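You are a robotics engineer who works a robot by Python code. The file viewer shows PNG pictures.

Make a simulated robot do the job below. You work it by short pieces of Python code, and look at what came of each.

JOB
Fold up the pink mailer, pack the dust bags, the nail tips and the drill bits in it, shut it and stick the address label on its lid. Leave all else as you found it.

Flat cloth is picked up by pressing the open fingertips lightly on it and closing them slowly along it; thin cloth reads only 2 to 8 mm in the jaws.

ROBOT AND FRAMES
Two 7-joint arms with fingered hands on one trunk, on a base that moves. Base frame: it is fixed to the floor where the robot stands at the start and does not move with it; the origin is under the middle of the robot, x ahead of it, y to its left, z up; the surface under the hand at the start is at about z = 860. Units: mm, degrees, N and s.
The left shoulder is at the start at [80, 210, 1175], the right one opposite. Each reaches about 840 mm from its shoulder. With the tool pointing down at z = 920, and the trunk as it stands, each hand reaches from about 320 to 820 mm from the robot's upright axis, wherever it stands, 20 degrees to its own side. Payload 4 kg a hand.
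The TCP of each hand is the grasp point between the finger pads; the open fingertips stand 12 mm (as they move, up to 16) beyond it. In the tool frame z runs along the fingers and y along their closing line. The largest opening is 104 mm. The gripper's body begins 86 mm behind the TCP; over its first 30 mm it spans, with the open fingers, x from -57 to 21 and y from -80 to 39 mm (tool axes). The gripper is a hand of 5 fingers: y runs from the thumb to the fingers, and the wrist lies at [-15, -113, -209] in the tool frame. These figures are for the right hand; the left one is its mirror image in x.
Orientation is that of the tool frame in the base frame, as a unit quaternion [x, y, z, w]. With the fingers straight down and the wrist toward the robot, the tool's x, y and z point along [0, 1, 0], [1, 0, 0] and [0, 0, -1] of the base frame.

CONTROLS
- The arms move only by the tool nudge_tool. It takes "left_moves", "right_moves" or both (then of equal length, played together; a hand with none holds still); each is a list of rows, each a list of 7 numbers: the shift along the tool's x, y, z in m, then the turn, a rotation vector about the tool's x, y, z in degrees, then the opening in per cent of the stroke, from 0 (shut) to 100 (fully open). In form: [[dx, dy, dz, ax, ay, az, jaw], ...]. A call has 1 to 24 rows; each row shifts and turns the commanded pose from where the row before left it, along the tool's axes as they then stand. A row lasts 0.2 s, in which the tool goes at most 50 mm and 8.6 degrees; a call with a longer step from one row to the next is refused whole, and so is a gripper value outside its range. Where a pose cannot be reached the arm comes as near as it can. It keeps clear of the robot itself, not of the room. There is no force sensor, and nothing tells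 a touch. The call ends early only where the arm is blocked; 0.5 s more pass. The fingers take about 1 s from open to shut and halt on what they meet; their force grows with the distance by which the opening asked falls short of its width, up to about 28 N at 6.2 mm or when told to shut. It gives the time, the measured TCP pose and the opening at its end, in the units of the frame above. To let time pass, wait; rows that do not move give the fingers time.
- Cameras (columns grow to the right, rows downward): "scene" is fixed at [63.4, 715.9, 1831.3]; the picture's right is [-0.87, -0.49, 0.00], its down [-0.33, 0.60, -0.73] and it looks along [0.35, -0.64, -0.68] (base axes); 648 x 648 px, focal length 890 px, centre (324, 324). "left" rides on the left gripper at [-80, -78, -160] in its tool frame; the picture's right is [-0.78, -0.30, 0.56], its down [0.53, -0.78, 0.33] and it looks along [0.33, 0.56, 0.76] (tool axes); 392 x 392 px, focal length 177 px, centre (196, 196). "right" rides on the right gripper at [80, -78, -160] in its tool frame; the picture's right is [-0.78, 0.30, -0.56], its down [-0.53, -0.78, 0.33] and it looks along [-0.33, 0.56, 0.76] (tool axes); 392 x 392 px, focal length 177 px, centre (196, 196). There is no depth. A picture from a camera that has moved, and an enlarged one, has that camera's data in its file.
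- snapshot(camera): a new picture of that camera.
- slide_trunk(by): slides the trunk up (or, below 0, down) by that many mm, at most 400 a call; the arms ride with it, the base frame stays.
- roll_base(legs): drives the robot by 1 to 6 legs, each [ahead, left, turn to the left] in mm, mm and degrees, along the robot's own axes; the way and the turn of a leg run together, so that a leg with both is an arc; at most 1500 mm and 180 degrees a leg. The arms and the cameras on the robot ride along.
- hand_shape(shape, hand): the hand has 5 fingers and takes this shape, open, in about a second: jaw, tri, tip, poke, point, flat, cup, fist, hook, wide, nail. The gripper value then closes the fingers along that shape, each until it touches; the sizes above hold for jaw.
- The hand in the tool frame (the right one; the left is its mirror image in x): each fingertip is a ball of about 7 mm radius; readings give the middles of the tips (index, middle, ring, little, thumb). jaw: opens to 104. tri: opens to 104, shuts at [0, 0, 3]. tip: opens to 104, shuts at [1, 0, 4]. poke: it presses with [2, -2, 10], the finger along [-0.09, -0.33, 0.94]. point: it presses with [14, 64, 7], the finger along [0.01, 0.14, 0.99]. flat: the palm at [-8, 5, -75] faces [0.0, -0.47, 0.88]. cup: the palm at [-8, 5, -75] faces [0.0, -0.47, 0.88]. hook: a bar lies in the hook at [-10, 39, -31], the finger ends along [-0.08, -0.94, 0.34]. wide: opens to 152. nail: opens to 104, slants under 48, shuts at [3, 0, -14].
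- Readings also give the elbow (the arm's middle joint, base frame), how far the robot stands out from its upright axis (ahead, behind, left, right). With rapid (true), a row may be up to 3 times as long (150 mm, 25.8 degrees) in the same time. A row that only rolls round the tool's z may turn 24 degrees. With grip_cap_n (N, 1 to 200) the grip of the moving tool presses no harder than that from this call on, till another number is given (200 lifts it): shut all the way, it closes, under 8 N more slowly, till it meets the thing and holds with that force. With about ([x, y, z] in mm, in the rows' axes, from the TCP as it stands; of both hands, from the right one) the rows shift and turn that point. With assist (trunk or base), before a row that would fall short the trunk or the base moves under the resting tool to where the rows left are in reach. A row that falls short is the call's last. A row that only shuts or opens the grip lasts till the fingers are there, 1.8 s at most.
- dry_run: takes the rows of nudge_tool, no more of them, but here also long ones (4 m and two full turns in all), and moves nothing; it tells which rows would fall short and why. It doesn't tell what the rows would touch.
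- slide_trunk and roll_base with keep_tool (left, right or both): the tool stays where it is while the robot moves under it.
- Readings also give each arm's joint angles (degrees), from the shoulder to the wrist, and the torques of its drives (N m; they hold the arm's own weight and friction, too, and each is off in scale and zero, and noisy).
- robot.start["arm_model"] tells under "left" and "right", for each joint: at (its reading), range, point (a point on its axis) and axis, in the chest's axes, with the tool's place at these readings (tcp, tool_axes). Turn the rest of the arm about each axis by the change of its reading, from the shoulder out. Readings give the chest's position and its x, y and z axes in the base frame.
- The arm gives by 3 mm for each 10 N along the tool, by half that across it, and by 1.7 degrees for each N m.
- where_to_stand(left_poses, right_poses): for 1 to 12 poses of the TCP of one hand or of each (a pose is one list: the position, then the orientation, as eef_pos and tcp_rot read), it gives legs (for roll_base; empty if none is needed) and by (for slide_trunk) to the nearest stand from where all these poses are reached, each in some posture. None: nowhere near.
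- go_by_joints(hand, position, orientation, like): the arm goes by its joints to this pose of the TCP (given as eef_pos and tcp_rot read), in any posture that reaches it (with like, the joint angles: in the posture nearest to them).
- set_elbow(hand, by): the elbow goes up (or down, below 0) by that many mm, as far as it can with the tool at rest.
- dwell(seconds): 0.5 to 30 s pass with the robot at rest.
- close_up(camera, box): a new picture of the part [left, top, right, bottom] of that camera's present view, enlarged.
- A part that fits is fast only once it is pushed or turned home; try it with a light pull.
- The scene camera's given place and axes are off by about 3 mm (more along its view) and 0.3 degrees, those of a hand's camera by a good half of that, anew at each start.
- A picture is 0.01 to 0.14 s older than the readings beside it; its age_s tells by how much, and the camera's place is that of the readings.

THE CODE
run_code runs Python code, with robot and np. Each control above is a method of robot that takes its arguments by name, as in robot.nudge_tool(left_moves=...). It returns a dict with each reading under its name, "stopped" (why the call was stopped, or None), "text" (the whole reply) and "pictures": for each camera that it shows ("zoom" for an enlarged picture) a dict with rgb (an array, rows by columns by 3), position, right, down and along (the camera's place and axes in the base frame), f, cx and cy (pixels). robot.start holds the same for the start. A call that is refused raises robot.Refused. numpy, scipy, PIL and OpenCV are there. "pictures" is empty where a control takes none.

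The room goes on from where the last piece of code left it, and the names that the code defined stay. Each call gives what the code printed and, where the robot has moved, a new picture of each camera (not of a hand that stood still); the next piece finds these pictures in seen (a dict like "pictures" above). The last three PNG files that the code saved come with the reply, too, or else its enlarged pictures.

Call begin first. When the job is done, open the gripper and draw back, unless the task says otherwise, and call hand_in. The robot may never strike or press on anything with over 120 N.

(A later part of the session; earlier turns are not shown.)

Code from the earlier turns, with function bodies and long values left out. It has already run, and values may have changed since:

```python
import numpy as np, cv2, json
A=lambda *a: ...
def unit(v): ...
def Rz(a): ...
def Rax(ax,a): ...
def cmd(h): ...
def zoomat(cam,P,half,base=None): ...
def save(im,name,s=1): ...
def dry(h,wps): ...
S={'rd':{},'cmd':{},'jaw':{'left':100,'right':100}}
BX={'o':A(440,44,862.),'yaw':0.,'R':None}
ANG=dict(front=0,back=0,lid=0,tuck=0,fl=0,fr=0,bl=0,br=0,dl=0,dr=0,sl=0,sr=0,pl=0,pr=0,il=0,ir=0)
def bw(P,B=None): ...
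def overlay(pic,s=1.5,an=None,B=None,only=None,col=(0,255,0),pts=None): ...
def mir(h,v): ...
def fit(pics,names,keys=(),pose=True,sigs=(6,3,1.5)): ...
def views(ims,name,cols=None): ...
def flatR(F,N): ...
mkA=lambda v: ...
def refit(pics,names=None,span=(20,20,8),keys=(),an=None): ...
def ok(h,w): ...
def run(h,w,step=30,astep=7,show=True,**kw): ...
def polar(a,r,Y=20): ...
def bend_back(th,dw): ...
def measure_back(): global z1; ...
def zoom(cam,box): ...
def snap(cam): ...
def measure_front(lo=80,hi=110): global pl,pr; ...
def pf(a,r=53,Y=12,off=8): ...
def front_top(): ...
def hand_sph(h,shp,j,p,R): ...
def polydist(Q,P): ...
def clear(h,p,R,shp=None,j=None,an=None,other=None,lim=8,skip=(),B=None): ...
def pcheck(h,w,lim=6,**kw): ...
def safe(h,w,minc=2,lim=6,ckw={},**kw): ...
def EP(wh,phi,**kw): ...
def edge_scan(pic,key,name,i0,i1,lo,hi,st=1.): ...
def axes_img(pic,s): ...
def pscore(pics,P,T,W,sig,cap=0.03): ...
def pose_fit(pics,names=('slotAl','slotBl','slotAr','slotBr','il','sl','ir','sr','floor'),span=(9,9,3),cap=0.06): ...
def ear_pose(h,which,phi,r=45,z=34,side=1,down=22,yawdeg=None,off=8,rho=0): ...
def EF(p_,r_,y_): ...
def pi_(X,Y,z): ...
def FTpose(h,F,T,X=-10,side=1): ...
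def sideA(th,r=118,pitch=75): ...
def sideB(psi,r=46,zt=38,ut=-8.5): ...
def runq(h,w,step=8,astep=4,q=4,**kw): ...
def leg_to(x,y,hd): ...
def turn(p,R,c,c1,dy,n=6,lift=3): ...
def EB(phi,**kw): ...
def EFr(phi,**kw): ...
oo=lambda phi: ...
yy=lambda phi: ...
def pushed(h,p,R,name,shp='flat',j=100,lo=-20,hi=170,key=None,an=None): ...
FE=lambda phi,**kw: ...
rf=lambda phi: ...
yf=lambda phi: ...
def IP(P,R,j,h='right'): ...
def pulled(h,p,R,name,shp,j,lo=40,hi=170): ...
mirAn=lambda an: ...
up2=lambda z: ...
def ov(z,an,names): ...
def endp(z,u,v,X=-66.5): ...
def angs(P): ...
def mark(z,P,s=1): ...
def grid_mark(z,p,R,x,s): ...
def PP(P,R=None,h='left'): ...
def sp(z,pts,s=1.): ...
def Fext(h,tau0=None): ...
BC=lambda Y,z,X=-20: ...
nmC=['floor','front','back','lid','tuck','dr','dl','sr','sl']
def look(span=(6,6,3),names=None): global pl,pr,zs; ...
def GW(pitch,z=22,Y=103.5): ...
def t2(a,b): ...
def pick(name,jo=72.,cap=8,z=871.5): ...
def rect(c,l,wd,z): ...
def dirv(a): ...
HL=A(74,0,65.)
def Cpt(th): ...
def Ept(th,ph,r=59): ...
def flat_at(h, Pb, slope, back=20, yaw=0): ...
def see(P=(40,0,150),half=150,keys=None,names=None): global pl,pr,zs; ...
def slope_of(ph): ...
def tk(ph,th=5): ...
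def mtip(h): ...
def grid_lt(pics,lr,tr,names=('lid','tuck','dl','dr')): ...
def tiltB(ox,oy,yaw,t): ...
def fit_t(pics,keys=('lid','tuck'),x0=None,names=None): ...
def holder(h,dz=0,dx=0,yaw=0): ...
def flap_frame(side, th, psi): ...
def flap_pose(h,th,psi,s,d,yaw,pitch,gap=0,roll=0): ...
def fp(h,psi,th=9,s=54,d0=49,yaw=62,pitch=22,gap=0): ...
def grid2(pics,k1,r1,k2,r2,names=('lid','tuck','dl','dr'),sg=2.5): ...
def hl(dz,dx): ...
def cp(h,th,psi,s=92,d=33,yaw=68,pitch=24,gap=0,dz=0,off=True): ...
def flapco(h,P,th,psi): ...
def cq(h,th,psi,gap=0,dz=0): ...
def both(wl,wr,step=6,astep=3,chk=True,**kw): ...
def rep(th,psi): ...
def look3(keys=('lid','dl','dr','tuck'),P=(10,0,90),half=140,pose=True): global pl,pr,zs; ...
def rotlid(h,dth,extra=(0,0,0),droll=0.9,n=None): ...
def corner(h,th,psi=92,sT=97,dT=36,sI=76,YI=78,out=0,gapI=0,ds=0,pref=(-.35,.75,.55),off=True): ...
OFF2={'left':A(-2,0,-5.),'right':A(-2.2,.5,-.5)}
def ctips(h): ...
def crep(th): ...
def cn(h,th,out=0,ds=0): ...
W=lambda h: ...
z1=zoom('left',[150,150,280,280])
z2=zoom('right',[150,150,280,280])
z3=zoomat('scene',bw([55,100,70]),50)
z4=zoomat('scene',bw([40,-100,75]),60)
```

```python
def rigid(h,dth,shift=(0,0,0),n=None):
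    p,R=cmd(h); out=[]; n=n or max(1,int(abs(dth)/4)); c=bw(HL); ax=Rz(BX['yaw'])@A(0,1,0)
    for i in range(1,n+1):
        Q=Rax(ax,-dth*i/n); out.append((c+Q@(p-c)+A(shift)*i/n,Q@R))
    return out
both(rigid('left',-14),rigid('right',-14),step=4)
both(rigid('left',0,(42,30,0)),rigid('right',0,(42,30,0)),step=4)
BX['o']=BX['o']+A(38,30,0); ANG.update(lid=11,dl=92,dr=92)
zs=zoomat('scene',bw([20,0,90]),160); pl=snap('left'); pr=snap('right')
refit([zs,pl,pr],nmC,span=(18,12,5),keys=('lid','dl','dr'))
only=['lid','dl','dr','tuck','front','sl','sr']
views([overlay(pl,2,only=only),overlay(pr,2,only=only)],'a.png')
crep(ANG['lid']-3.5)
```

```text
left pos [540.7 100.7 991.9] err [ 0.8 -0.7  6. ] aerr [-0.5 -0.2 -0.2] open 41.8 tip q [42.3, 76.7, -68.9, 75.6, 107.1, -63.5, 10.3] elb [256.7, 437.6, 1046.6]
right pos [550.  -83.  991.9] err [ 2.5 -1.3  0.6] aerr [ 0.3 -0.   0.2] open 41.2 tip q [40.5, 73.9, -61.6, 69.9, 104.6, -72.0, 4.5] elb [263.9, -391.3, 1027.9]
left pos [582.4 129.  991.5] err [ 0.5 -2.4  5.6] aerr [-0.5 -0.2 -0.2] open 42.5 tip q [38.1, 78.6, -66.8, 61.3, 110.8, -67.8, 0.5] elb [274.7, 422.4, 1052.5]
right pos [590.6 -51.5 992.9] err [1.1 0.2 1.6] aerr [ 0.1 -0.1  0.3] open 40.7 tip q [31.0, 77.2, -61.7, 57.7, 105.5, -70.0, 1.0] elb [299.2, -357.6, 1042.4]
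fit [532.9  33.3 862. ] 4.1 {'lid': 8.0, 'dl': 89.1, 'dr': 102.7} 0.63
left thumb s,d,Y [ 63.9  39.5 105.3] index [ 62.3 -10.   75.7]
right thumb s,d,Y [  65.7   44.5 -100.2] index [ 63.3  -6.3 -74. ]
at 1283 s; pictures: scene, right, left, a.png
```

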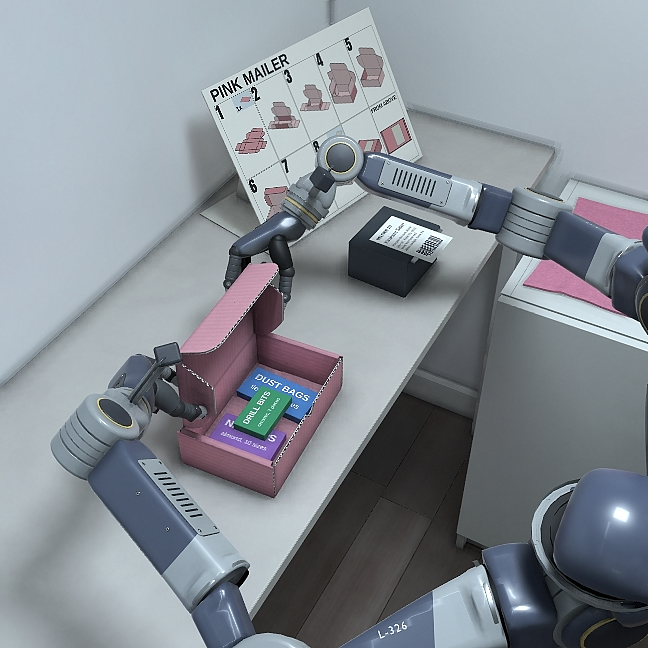

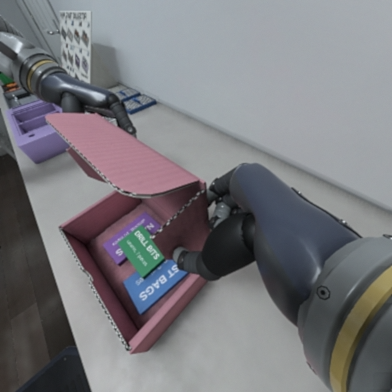

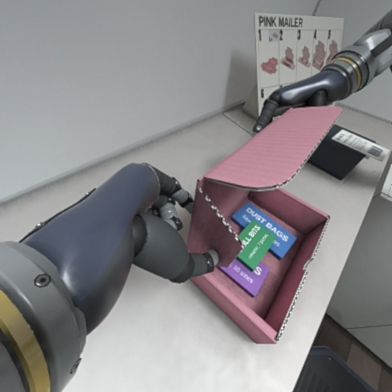

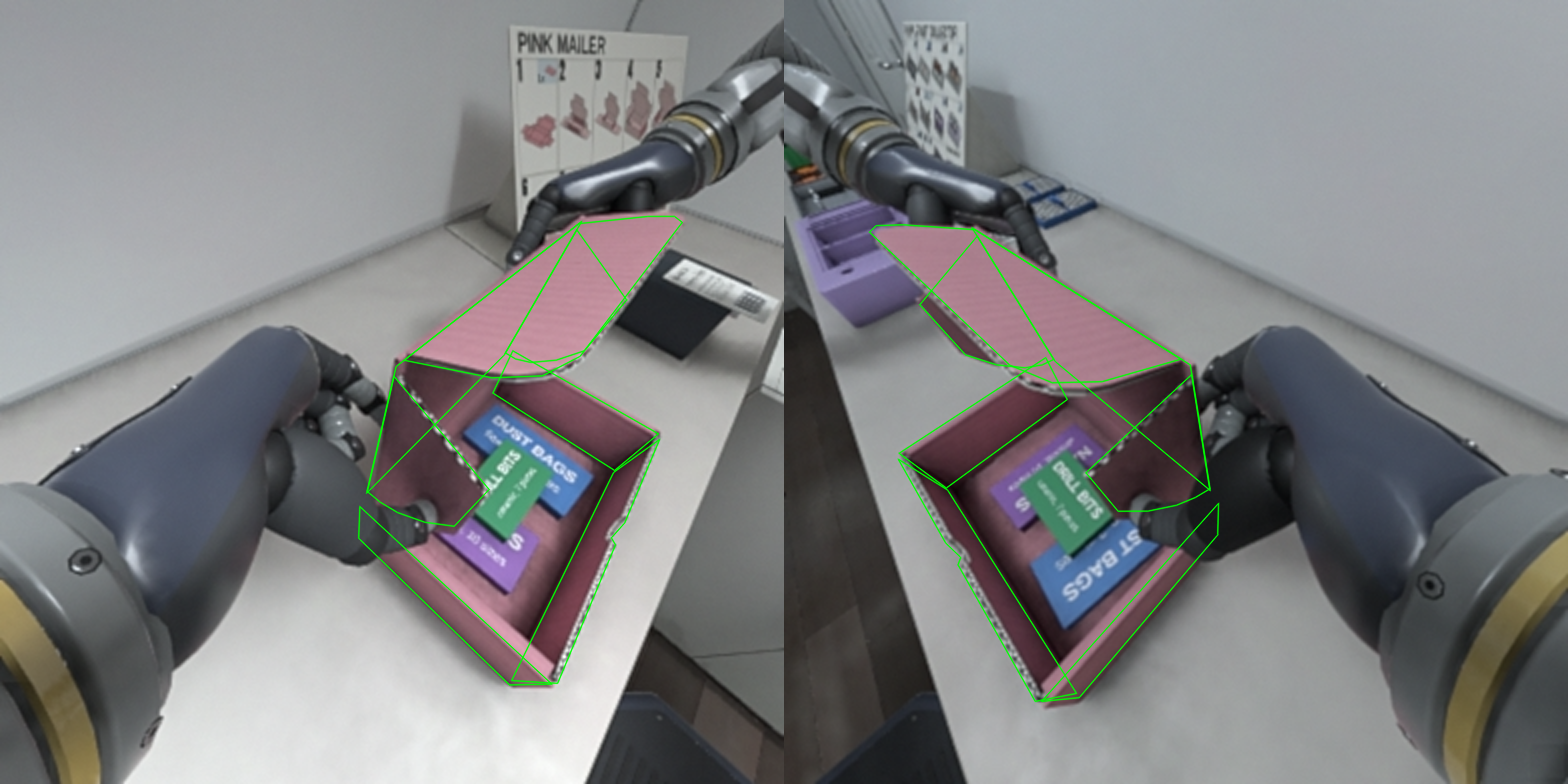

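```python
eY=Rz(BX['yaw'])@A(0,1,0)
both(rigid('left',0,-3*eY+A(2,0,0)),rigid('right',0,-4*eY+A(2,0,0)),step=4)
both(rigid('left',0,55*eY+A(3,0,5)),rigid('right',0,-50*eY+A(3,0,5)),step=7)
ANG.update(lid=11,dl=68,dr=72)
zs=zoomat('scene',bw([20,0,90]),160); pl=snap('left'); pr=snap('right')
refit([zs,pl,pr],nmC,span=(6,6,3),keys=('lid','dl','dr','tuck'))
views([overlay(pl,2,only=only),overlay(pr,2,only=only)],'a.png')
def corner2(h,th,ph=60,psi=93,sT=97,dT=36,r=16,YI=76,out=0,gapI=0,ds=0,pref=(-.25,.75,.6),off=True,shp='tip'):
    side=1 if h=='left' else -1
    o,es,ed,no=flap_frame(side,th,psi); ey=A(0,side,0)
    T=o+(sT+ds)*es+dT*ed+8.5*no+out*ey
    I=Ept(th,ph,r)+ds*es+(YI+out)*ey-(8.5+gapI)*dirv(th+ph+90)
    y=unit(I-T); D=np.linalg.norm(I-T); j=(D-14.2)/1.02
    w=A(pref)*A(1,side,1); z=-unit(w-(w@y)*y); x=np.cross(y,z)
    R=Rz(BX['yaw'])@np.c_[x,y,z]
    p=bw((T+I)/2)-R@mir(h,A(1,0,3.5))
    return p+(OFF2[h] if off else 0),R,float(j)
for h,k in (('left','dl'),('right','dr')):
  for th in (7.5,25,40,50,58,62):
    p,R,j=corner2(h,th,off=False); an={**ANG,'lid':th+3.5,'dl':92,'dr':92,'tuck':60}
    C,r,nm=hand_sph(h,'tip',j,p,R); wr=[c for c,n in zip(C,nm) if n=='wrist'][-1]; cam=[c for c,n in zip(C,nm) if n=='cam'][0]
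    print(h,th,np.round(p),round(j),'wr',np.round(wr),'cam',np.round(cam),clear(h,p,R,shp='tip',j=j,lim=9,an=an))
  print(dry(h,[corner2(h,7.5,out=60)[:2],corner2(h,7.5)[:2],corner2(h,35)[:2],corner2(h,60)[:2]])[:100])
```

```text
left pos [585.2 127.2 990.5] err [ 1.1 -1.2  4.6] aerr [-0.5 -0.4 -0.3] open 43.7 tip q [37.5, 78.6, -66.8, 60.9, 110.7, -67.6, 0.5] elb [273.2, 421.4, 1054.7]
right pos [593.5 -55.8 991.7] err [ 1.7 -0.1  0.4] aerr [ 0.1 -0.1  0.3] open 40.7 tip q [31.0, 77.4, -61.3, 56.6, 105.7, -70.6, 0.2] elb [300.5, -355.0, 1045.4]
left pos [585.  183.1 995.9] err [ 1.9 -0.2  5. ] aerr [-0.5 -0.3 -0.2] open 43.9 tip q [41.5, 79.5, -64.9, 56.6, 113.3, -73.6, -5.4] elb [261.4, 434.6, 1056.3]
right pos [ 601.1 -105.   996.4] err [2.7 0.5 0.1] aerr [ 0.2 -0.1  0.1] open 40.7 tip q [33.4, 78.2, -58.5, 51.4, 107.0, -76.1, -5.5] elb [294.6, -367.7, 1049.9]
fit [536.4  32.5 862. ] 3.8 {'lid': 8.4, 'dl': 67.4, 'dr': 76.8, 'tuck': 60.3} 0.69
left 7.5 [ 565.  128. 1048.] 51 wr [ 470.  346. 1057.] cam [ 411.  256. 1072.] tuck:idxtip+0 dl:thtip+1
left 25 [ 531.  126. 1031.] 51 wr [ 472.  356. 1019.] cam [ 398.  277. 1020.] tuck:idxtip+0 dl:thtip+0
left 40 [ 507.  124. 1009.] 51 wr [486. 361. 996.] cam [402. 294. 980.] lid:mid2+9 tuck:idxtip+0 dl:thtip+0
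left 50 [495. 123. 991.] 51 wr [499. 361. 987.] cam [411. 304. 958.] lid:mid2+6 tuck:idxtip+0 dl:thtip+0
left 58 [488. 123. 975.] 51 wr [510. 360. 983.] cam [421. 311. 943.] lid:mid2+5 tuck:idxtip+0 dl:thtip+0
left 62 [485. 123. 967.] 51 wr [514. 358. 982.] cam [426. 313. 937.] lid:mid2+4 tuck:idxtip+0 dl:thtip+0 sl:thtip+5 pl:thtip+3 il:thtip+3
every row is in reach
left fingertips at the last pose, as now bent (base frame): [[473.0, 105.0, 99
right 7.5 [ 577.  -58. 1048.] 51 wr [ 513. -287. 1057.] cam [ 442. -206. 1072.] tuck:idxtip+0 dr:thtip+1
right 25 [ 544.  -61. 1031.] 51 wr [ 516. -297. 1019.] cam [ 431. -228. 1020.] tuck:idxtip+0 dr:thtip+0
right 40 [ 520.  -62. 1009.] 51 wr [ 531. -300.  996.] cam [ 438. -245.  980.] lid:mid2+9 tuck:idxtip+0 dr:thtip+0 disp:wrist+6
right 50 [507. -63. 991.] 51 wr [ 543. -298.  987.] cam [ 449. -253.  958.] lid:mid2+6 tuck:idxtip+0 dr:thtip+0 disp:wrist-3
right 58 [500. -63. 975.] 51 wr [ 553. -295.  983.] cam [ 459. -258.  943.] lid:mid2+5 tuck:idxtip+0 dr:thtip+0 disp:wrist-6
right 62 [497. -64. 967.] 51 wr [ 558. -293.  982.] cam [ 465. -260.  937.] lid:mid2+4 tuck:idxtip+0 dr:thtip+0 sr:thtip+5 pr:thtip+5 ir:thtip+5 disp:wrist-6
every row is in reach
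right fingertips at the last pose, as now bent (base frame): [[485.0, -48.0, 9
at 1286 s; pictures: scene, right, left, a.png
```

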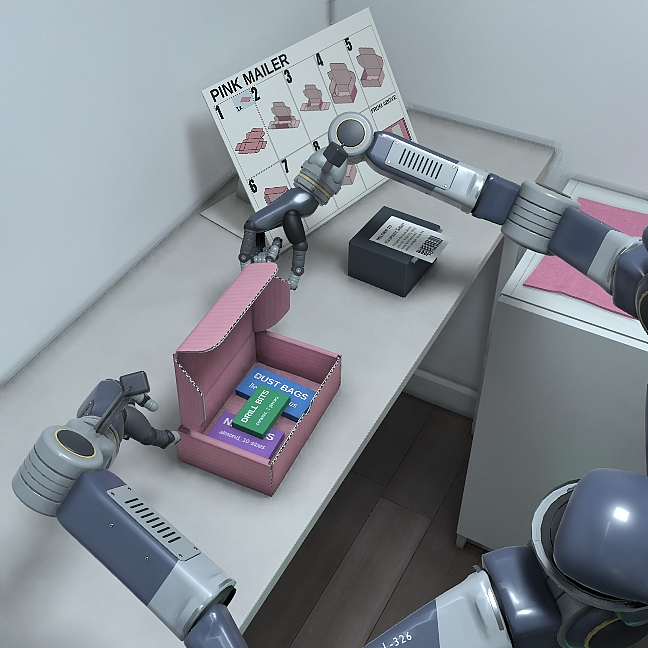

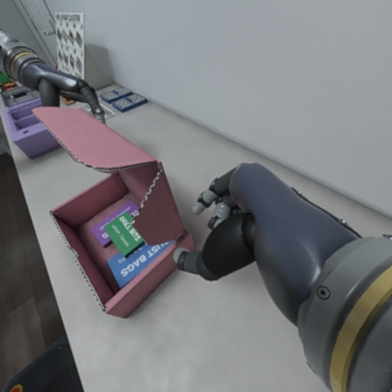

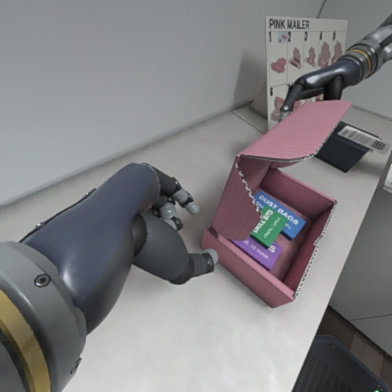

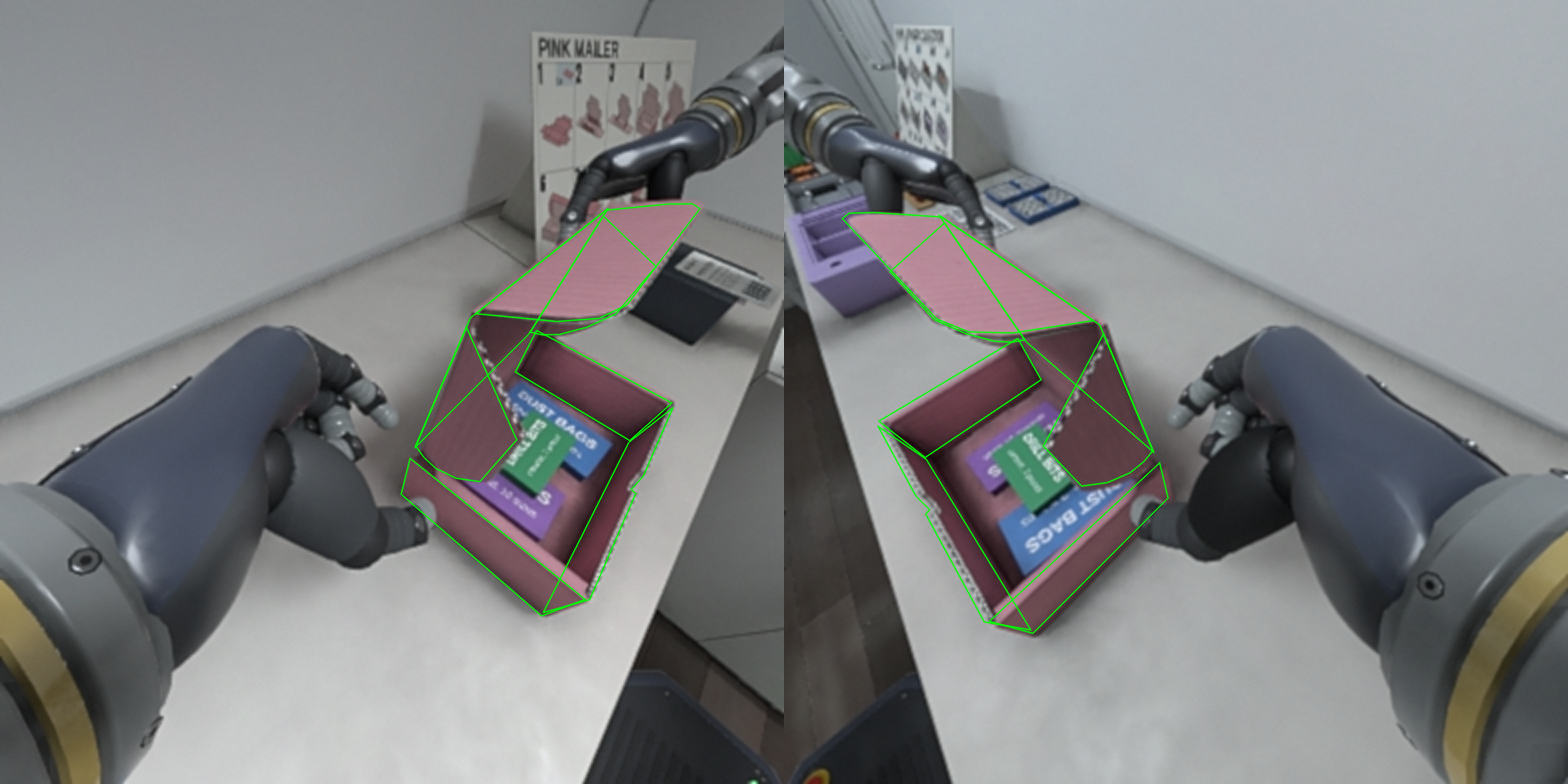

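```python
def cL(th,out=0,ds=0): return corner2('left',th,ph=60.5,psi=93,sT=98,dT=31,r=17,YI=74,gapI=3,out=out,ds=ds)
def cR(th,out=0,ds=0): return corner('right',th,psi=93,sT=98,dT=31,sI=78,YI=80,gapI=14,out=out,ds=ds)
th0=ANG['lid']-3.5
print(th0,cL(th0)[2],cR(th0)[2])
wl=[cL(th0,out=85),cL(th0,out=60),cL(th0,out=32)]; wr=[cR(th0,out=55),cR(th0,out=42),cR(th0,out=30)]
print(pcheck('left',wl,lim=10),pcheck('right',wr,lim=10))
for th in (25,45,58,62):
    an={**ANG,'lid':th-5+3.5,'dl':92,'dr':92}
    p,R,j=cR(th); print(th,clear('right',p-OFF2['right'],R,shp='tip',j=j,lim=12,an=an))
both(wl,wr,step=15,astep=6)
def crep2():
    th=ANG['lid']-3.5; crep(th); T,I=ctips('left'); v=I-Cpt(th); print('left index on tuck r,gap',round(v@dirv(th+ANG['tuck']),1),round(-v@dirv(th+ANG['tuck']+90)-8.5,1))
look3(keys=('lid','tuck'),pose=False,P=(20,0,110),half=170); crep2()
```

```text
4.884450868274463 51.95903157677879 47.49028071007906
pcheck left tuck:idxtip+5@11
5 99
25 lid:idxtip+7 dr:thtip+1
45 lid:idxtip+7 dr:thtip+1
58 lid:idxtip+7 dr:thtip+1
62 lid:idxtip+7 dr:thtip+1 sr:thtip+9 pr:thtip+9 ir:thtip+9
left pos [ 569.2  160.5 1050.9] err [0.2 0.7 3.6] aerr [-0.5 -0.1  0. ] open 53.3 tip q [45.1, 53.8, -45.3, 74.5, 122.4, -61.4, -62.4] elb [206.7, 407.1, 932.6]
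right pos [ 610.7  -86.6 1017.5] err [3.6 0.8 1.5] aerr [-0.  -0.1  0. ] open 47.4 tip q [23.0, 85.4, -60.0, 30.6, 113.7, -86.8, 5.4] elb [326.3, -323.1, 1085.8]
fit [536.4  32.5 862. ] 3.8 {'lid': 8.5, 'tuck': 63.9} 0.7
left thumb s,d,Y [ 95.5  32.9 138.9] index [152.9   9.9 106.7]
right thumb s,d,Y [  99.9   29.6 -135.1] index [  79.1  -25.9 -107.9]
left index on tuck r,gap 16.8 3.2
at 1290 s; pictures: scene, right, left, a.png, b.png
```

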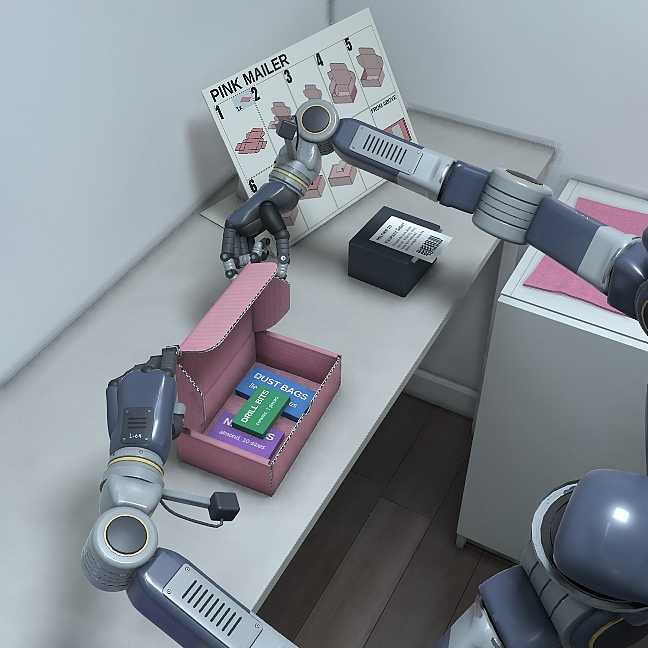

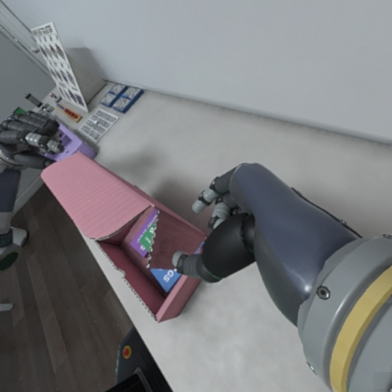

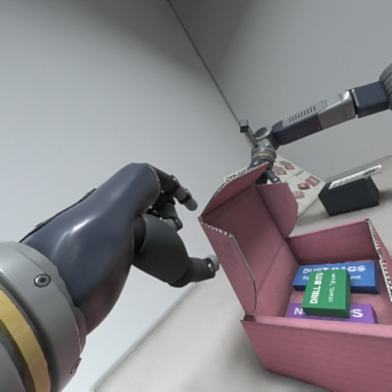

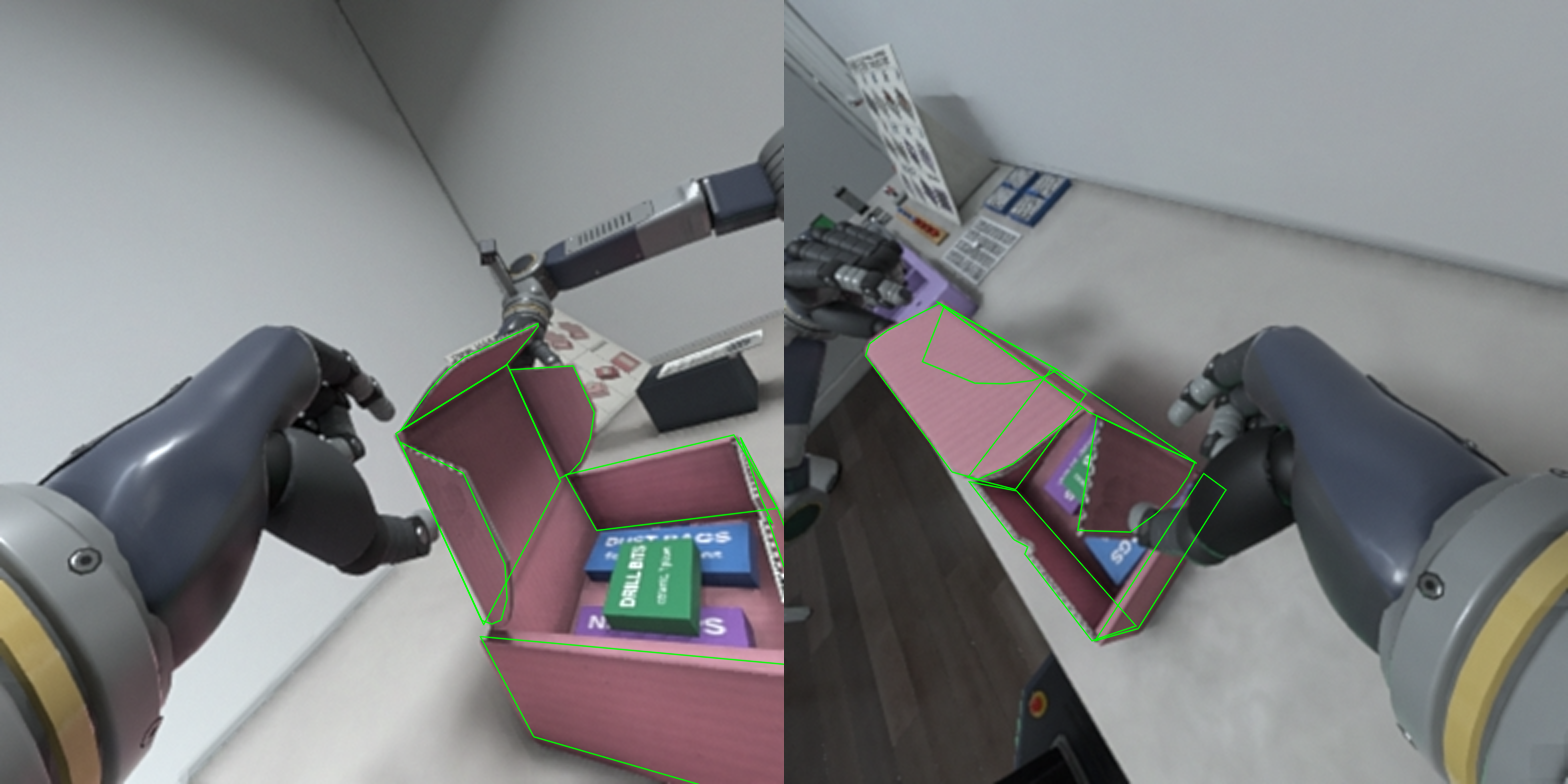

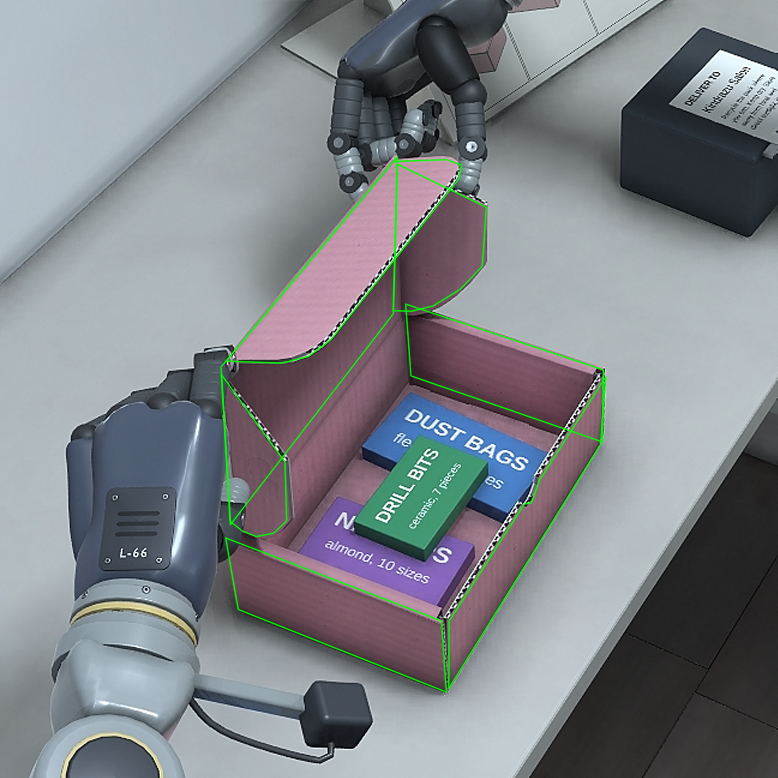

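```python
OFF2['left']=A(-.5,-1.5,-3.5); OFF2['right']=A(-3,0,-1)
both([cL(th0,out=14,ds=1.5),cL(th0,out=-1,ds=1)],[cR(th0,out=10),cR(th0,out=0)],step=4)
both([cL(t,out=-1) for t in (10,15,20,26)],[cR(t) for t in (7,12,17,22)],step=4)
ANG.update(lid=25,dl=92,dr=93,tuck=66)
look3(keys=('lid','tuck','dl','dr'),P=(20,0,100),half=160); crep2()
```

```text
left pos [ 572.   125.7 1055.5] err [-0.6  0.4  5.8] aerr [-0.2 -0.1  0.1] open 55.6 tip q [41.9, 53.4, -45.9, 76.9, 119.8, -56.8, -60.2] elb [217.2, 395.0, 927.9]
right pos [ 603.8  -58.6 1016.2] err [ 0.5 -0.1  1.7] aerr [ 0.1 -0.   0.1] open 48.7 tip q [22.0, 84.1, -59.9, 34.8, 112.5, -84.0, 8.9] elb [330.0, -318.6, 1079.7]
left pos [ 531.3  123.8 1034.5] err [0.8 1.3 5.2] aerr [-0.1 -0.2  0.2] open 59.7 tip q [40.7, 48.0, -42.2, 73.9, 127.5, -71.9, -82.4] elb [206.2, 376.7, 910.4]
right pos [ 578.9  -60.6 1009.1] err [ 1.2 -0.5  1.4] aerr [0.  0.  0.1] open 48.3 tip q [34.8, 77.1, -61.3, 62.9, 105.8, -69.5, 7.7] elb [287.4, -370.0, 1044.4]
fit [534.7  28.8 862. ] 4.8 {'lid': 23.9, 'tuck': 63.1, 'dl': 97.5, 'dr': 95.3} 0.58
left thumb s,d,Y [ 92.4  35.5 106.8] index [153.   18.2  75.1]
right thumb s,d,Y [  98.1   36.6 -103.6] index [ 78.7 -19.8 -77.4]
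left index on tuck r,gap 24.4 -0.7
at 1295 s; pictures: scene, right, left, a.png, b.png
```

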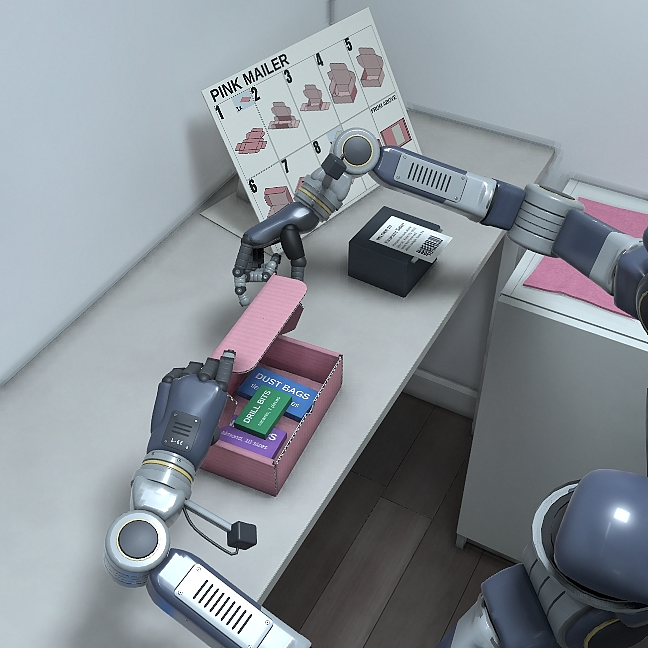

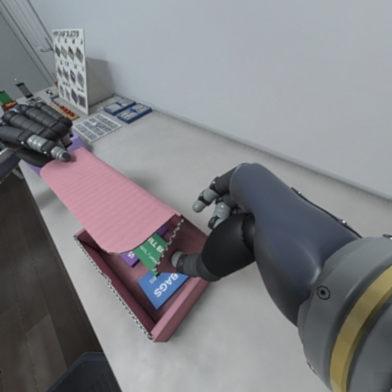

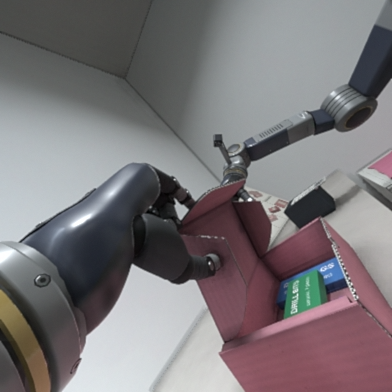

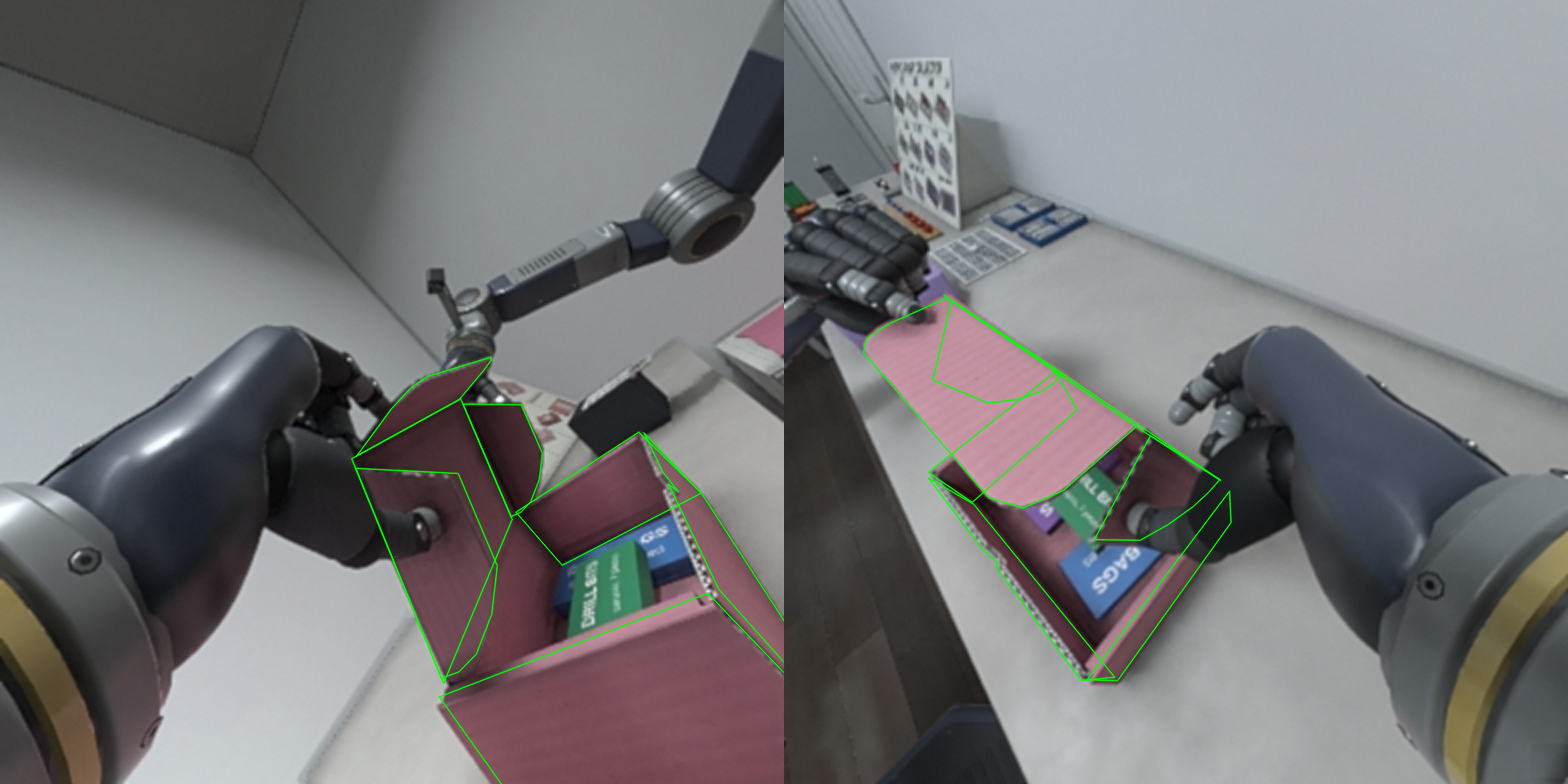

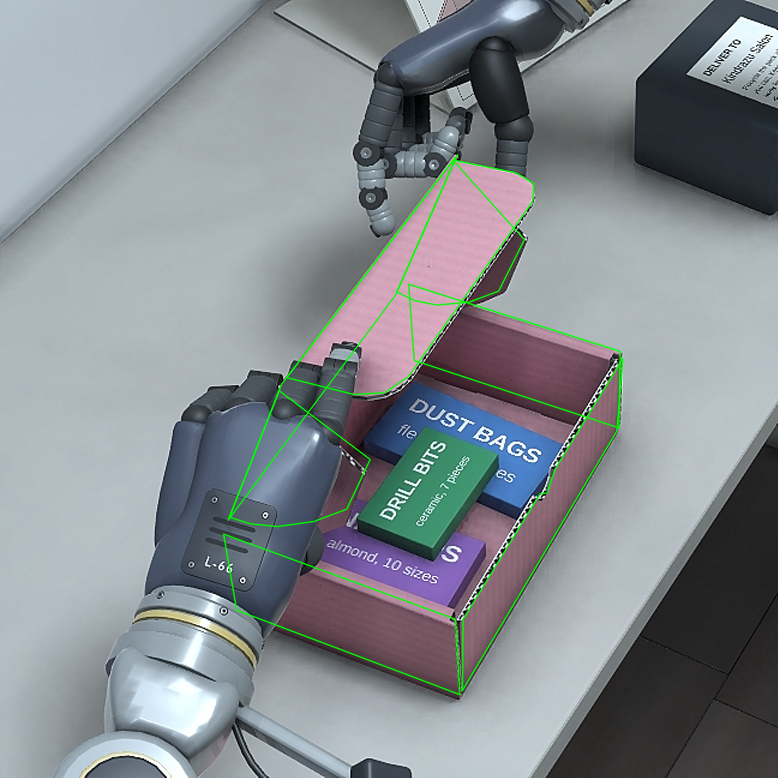

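```python
BXc=dict(o=A(536.0,32.5,862),yaw=4.0,R=None)
def inC(f,*a,**k):
    global BX
    keep=dict(BX); BX.update(BXc)
    try: return f(*a,**k)
    finally: BX.update(keep)
both([inC(cL,t,out=-2.5) for t in (27,31,35,39)],[inC(cR,t) for t in (22,26,30,33)],step=3.5)
ANG.update(lid=36,dl=92,dr=93,tuck=65)
look3(keys=('lid','tuck','dl','dr'),P=(10,0,90),half=150); crep2()
```

```text
left pos [ 509.5  119.8 1016.5] err [0.8 0.4 6.3] aerr [-0.2  0.   0.2] open 50.5 tip q [39.7, 48.0, -42.6, 70.3, 130.1, -81.5, -93.5] elb [210.5, 377.5, 910.2]
right pos [565.6 -60.1 999.7] err [2.8 0.9 0.3] aerr [-0.1 -0.  -0.1] open 48.7 tip q [40.8, 70.6, -61.5, 75.4, 100.1, -61.6, 4.0] elb [259.7, -386.6, 1013.6]
fit [533.9  31.3 862. ] 5.0 {'lid': 35.4, 'tuck': 70.6, 'dl': 94.3, 'dr': 91.3} 0.58
left thumb s,d,Y [ 95.4  35.8 103.1] index [151.   22.3  71.3]
right thumb s,d,Y [  96.    35.5 -105.1] index [ 76.8 -21.8 -78.6]
left index on tuck r,gap 26.4 -0.9
at 1298 s; pictures: scene, right, left, a.png, b.png
```

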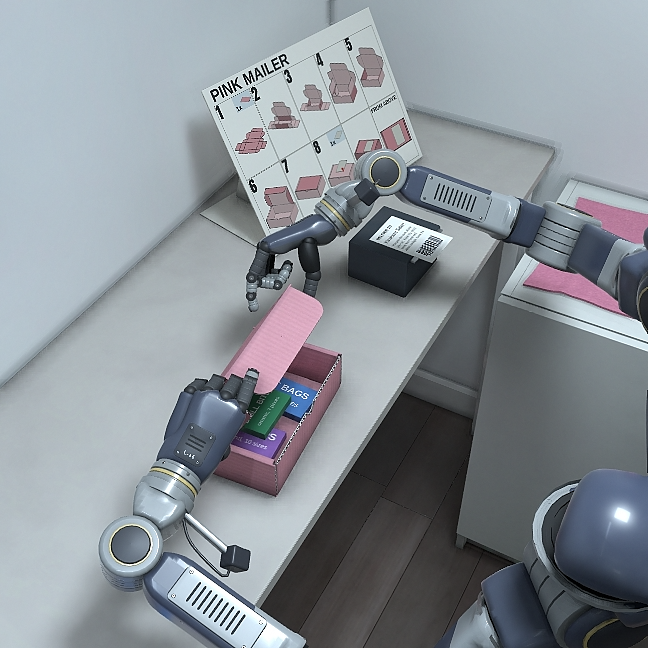

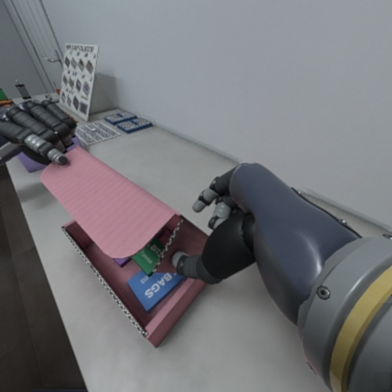

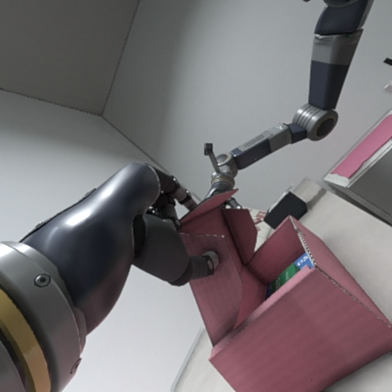

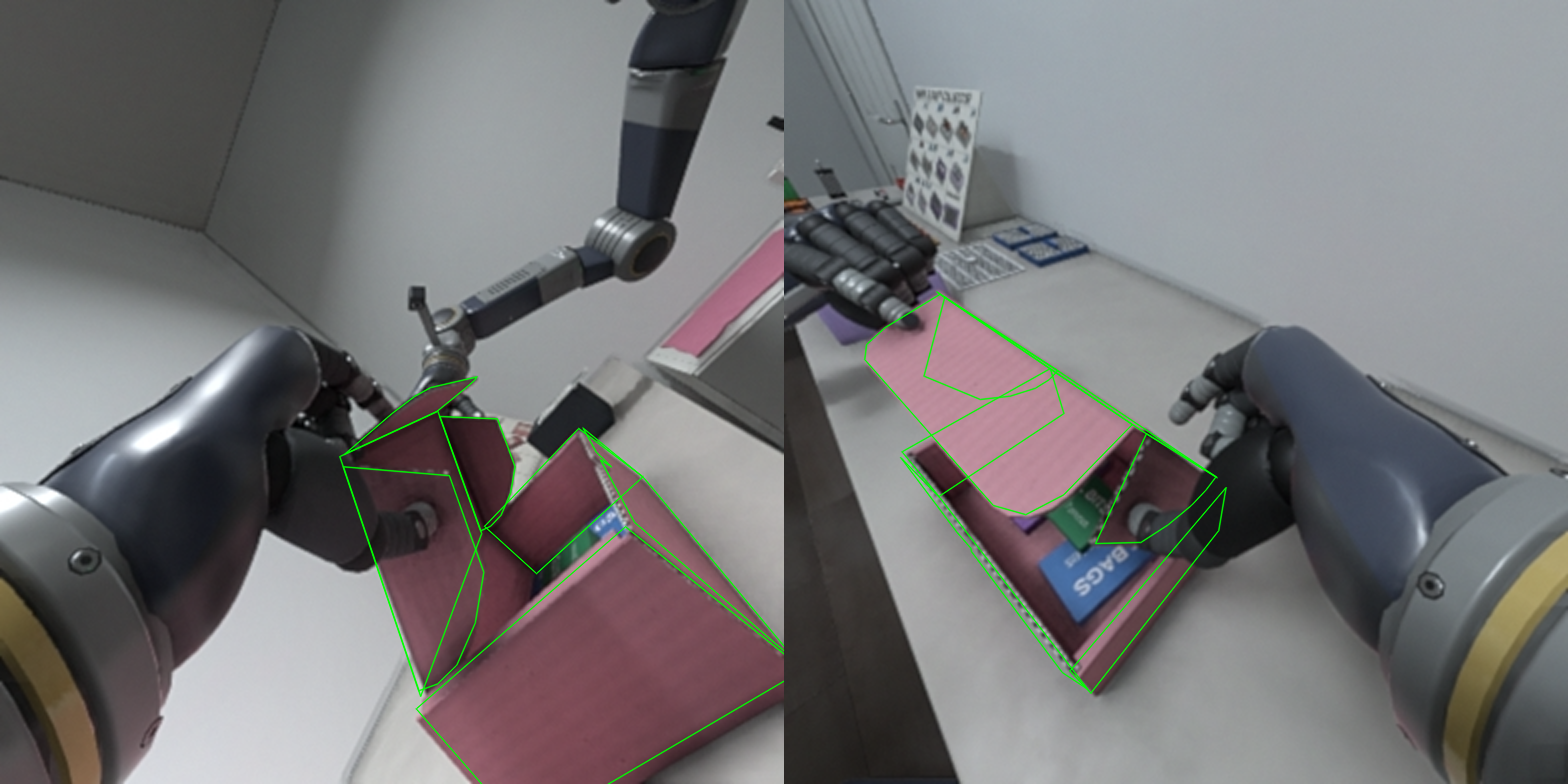

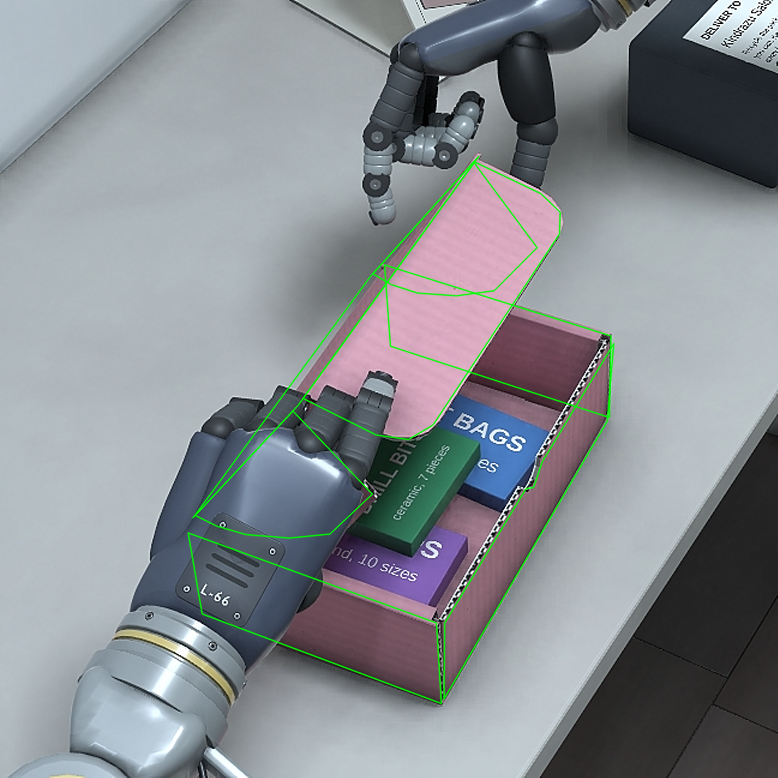

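```python
both([inC(cL,t,out=-2) for t in (43,47,51,56)],[inC(cR,t,out=-.5) for t in (37,41,45,49)],step=3.5)
ANG.update(lid=52,dl=93,dr=92,tuck=70)
look3(keys=('lid','tuck','dl','dr'),P=(0,0,80),half=150); crep2()
```

```text
left pos [488.7 117.3 984.7] err [ 0.6 -1.   5.6] aerr [-0.1 -0.   0.2] open 52.1 tip q [37.2, 50.1, -42.8, 64.8, 128.3, -93.5, -106.6] elb [221.3, 373.5, 918.3]
right pos [548.7 -62.2 984.3] err [ 4.1 -0.4  1.8] aerr [ 0.  -0.1  0.2] open 48.2 tip q [47.5, 59.8, -62.2, 86.6, 96.2, -52.6, -8.3] elb [216.7, -390.8, 962.2]
fit [534.4  32.4 862. ] 5.4 {'lid': 52.5, 'tuck': 72.1, 'dl': 96.3, 'dr': 89.4} 0.56
left thumb s,d,Y [ 94.   37.5 100.2] index [151.1  22.4  69.4]
right thumb s,d,Y [  97.2   32.1 -105.8] index [ 77.3 -24.2 -80.1]
left index on tuck r,gap 26.3 -0.1
at 1301 s; pictures: scene, right, left, a.png, b.png
```

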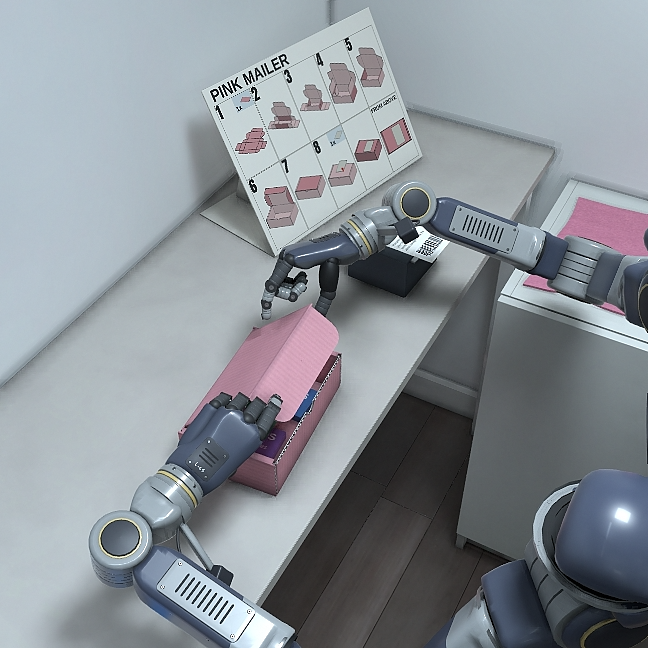

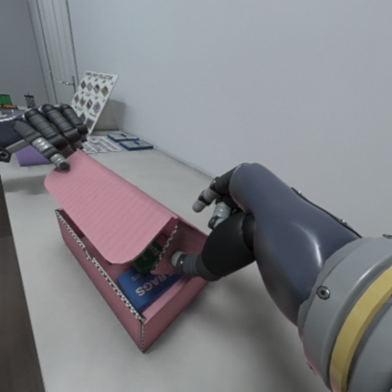

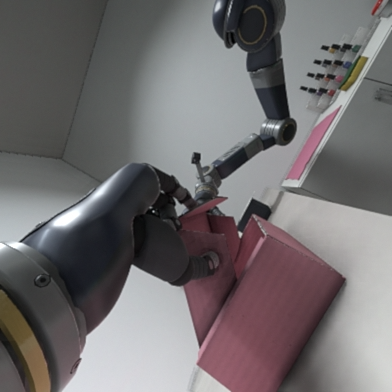

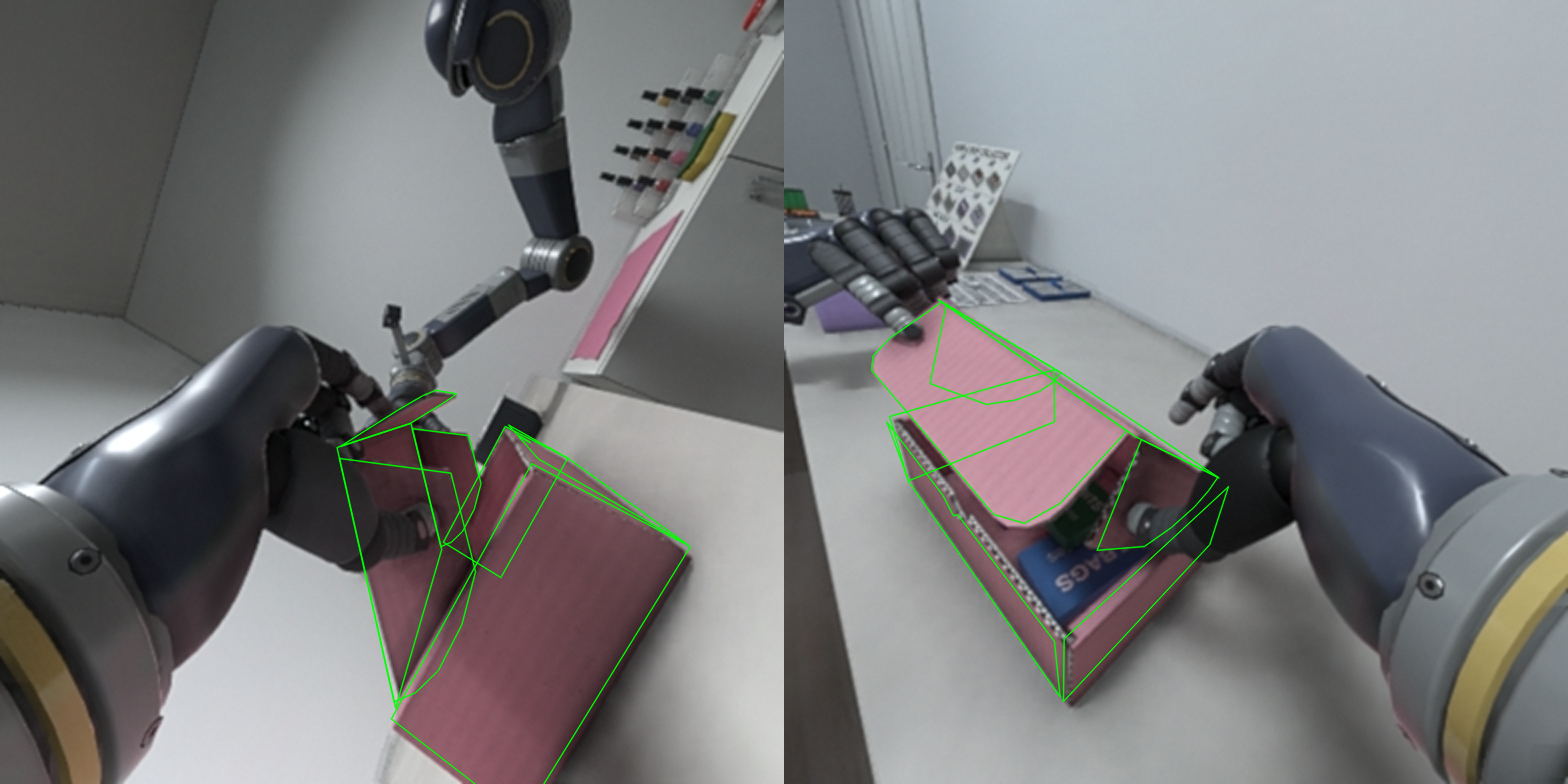

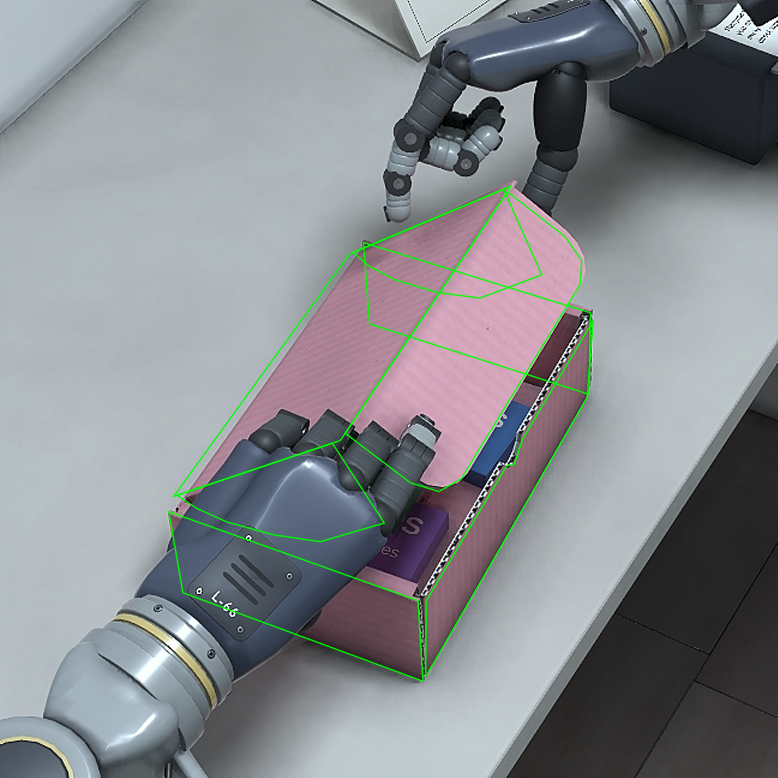

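```python
both([inC(cL,56,out=1),inC(cL,60,out=2),inC(cL,63,out=3),inC(cL,66,out=4)],[inC(cR,49,out=0),inC(cR,53,out=0),inC(cR,55,out=3),inC(cR,55,out=12)],step=3.5)
ANG.update(lid=62,dl=89,dr=89,tuck=72)
zs=zoomat('scene',bw([0,0,80]),150); pl=snap('left'); pr=snap('right')
fit([zs,pl,pr],nmC,keys=('lid','tuck','back','front'),sigs=(4,2.5,1.5))
views([overlay(pl,2,only=only),overlay(pr,2,only=only)],'a.png'); save(overlay(zs,1.2,only=only),'b.png')
crep2()
```

```text
left pos [481.8 121.9 964.7] err [ 1.7 -1.7  6.3] aerr [-0.4 -0.5  0. ] open 53.0 tip q [37.2, 52.0, -45.3, 62.5, 126.7, -98.7, -115.0] elb [222.8, 379.6, 924.9]
right pos [542.7 -74.5 975.5] err [2.7 0.2 0.6] aerr [0.2 0.  0. ] open 47.5 tip q [50.8, 54.1, -61.1, 88.6, 97.2, -51.9, -17.2] elb [198.0, -386.1, 939.1]
fit [535.5  33.9 862. ] 5.0 {'lid': 57.5, 'tuck': 75.5, 'back': 90.1, 'front': 86.1} 0.59
left thumb s,d,Y [ 90.6  45.5 103.7] index [148.9  35.7  73. ]
right thumb s,d,Y [  98.5   35.8 -119.9] index [ 78.8 -20.5 -93.2]
left index on tuck r,gap 38.0 -4.0
at 1303 s; pictures: scene, right, left, a.png, b.png
```

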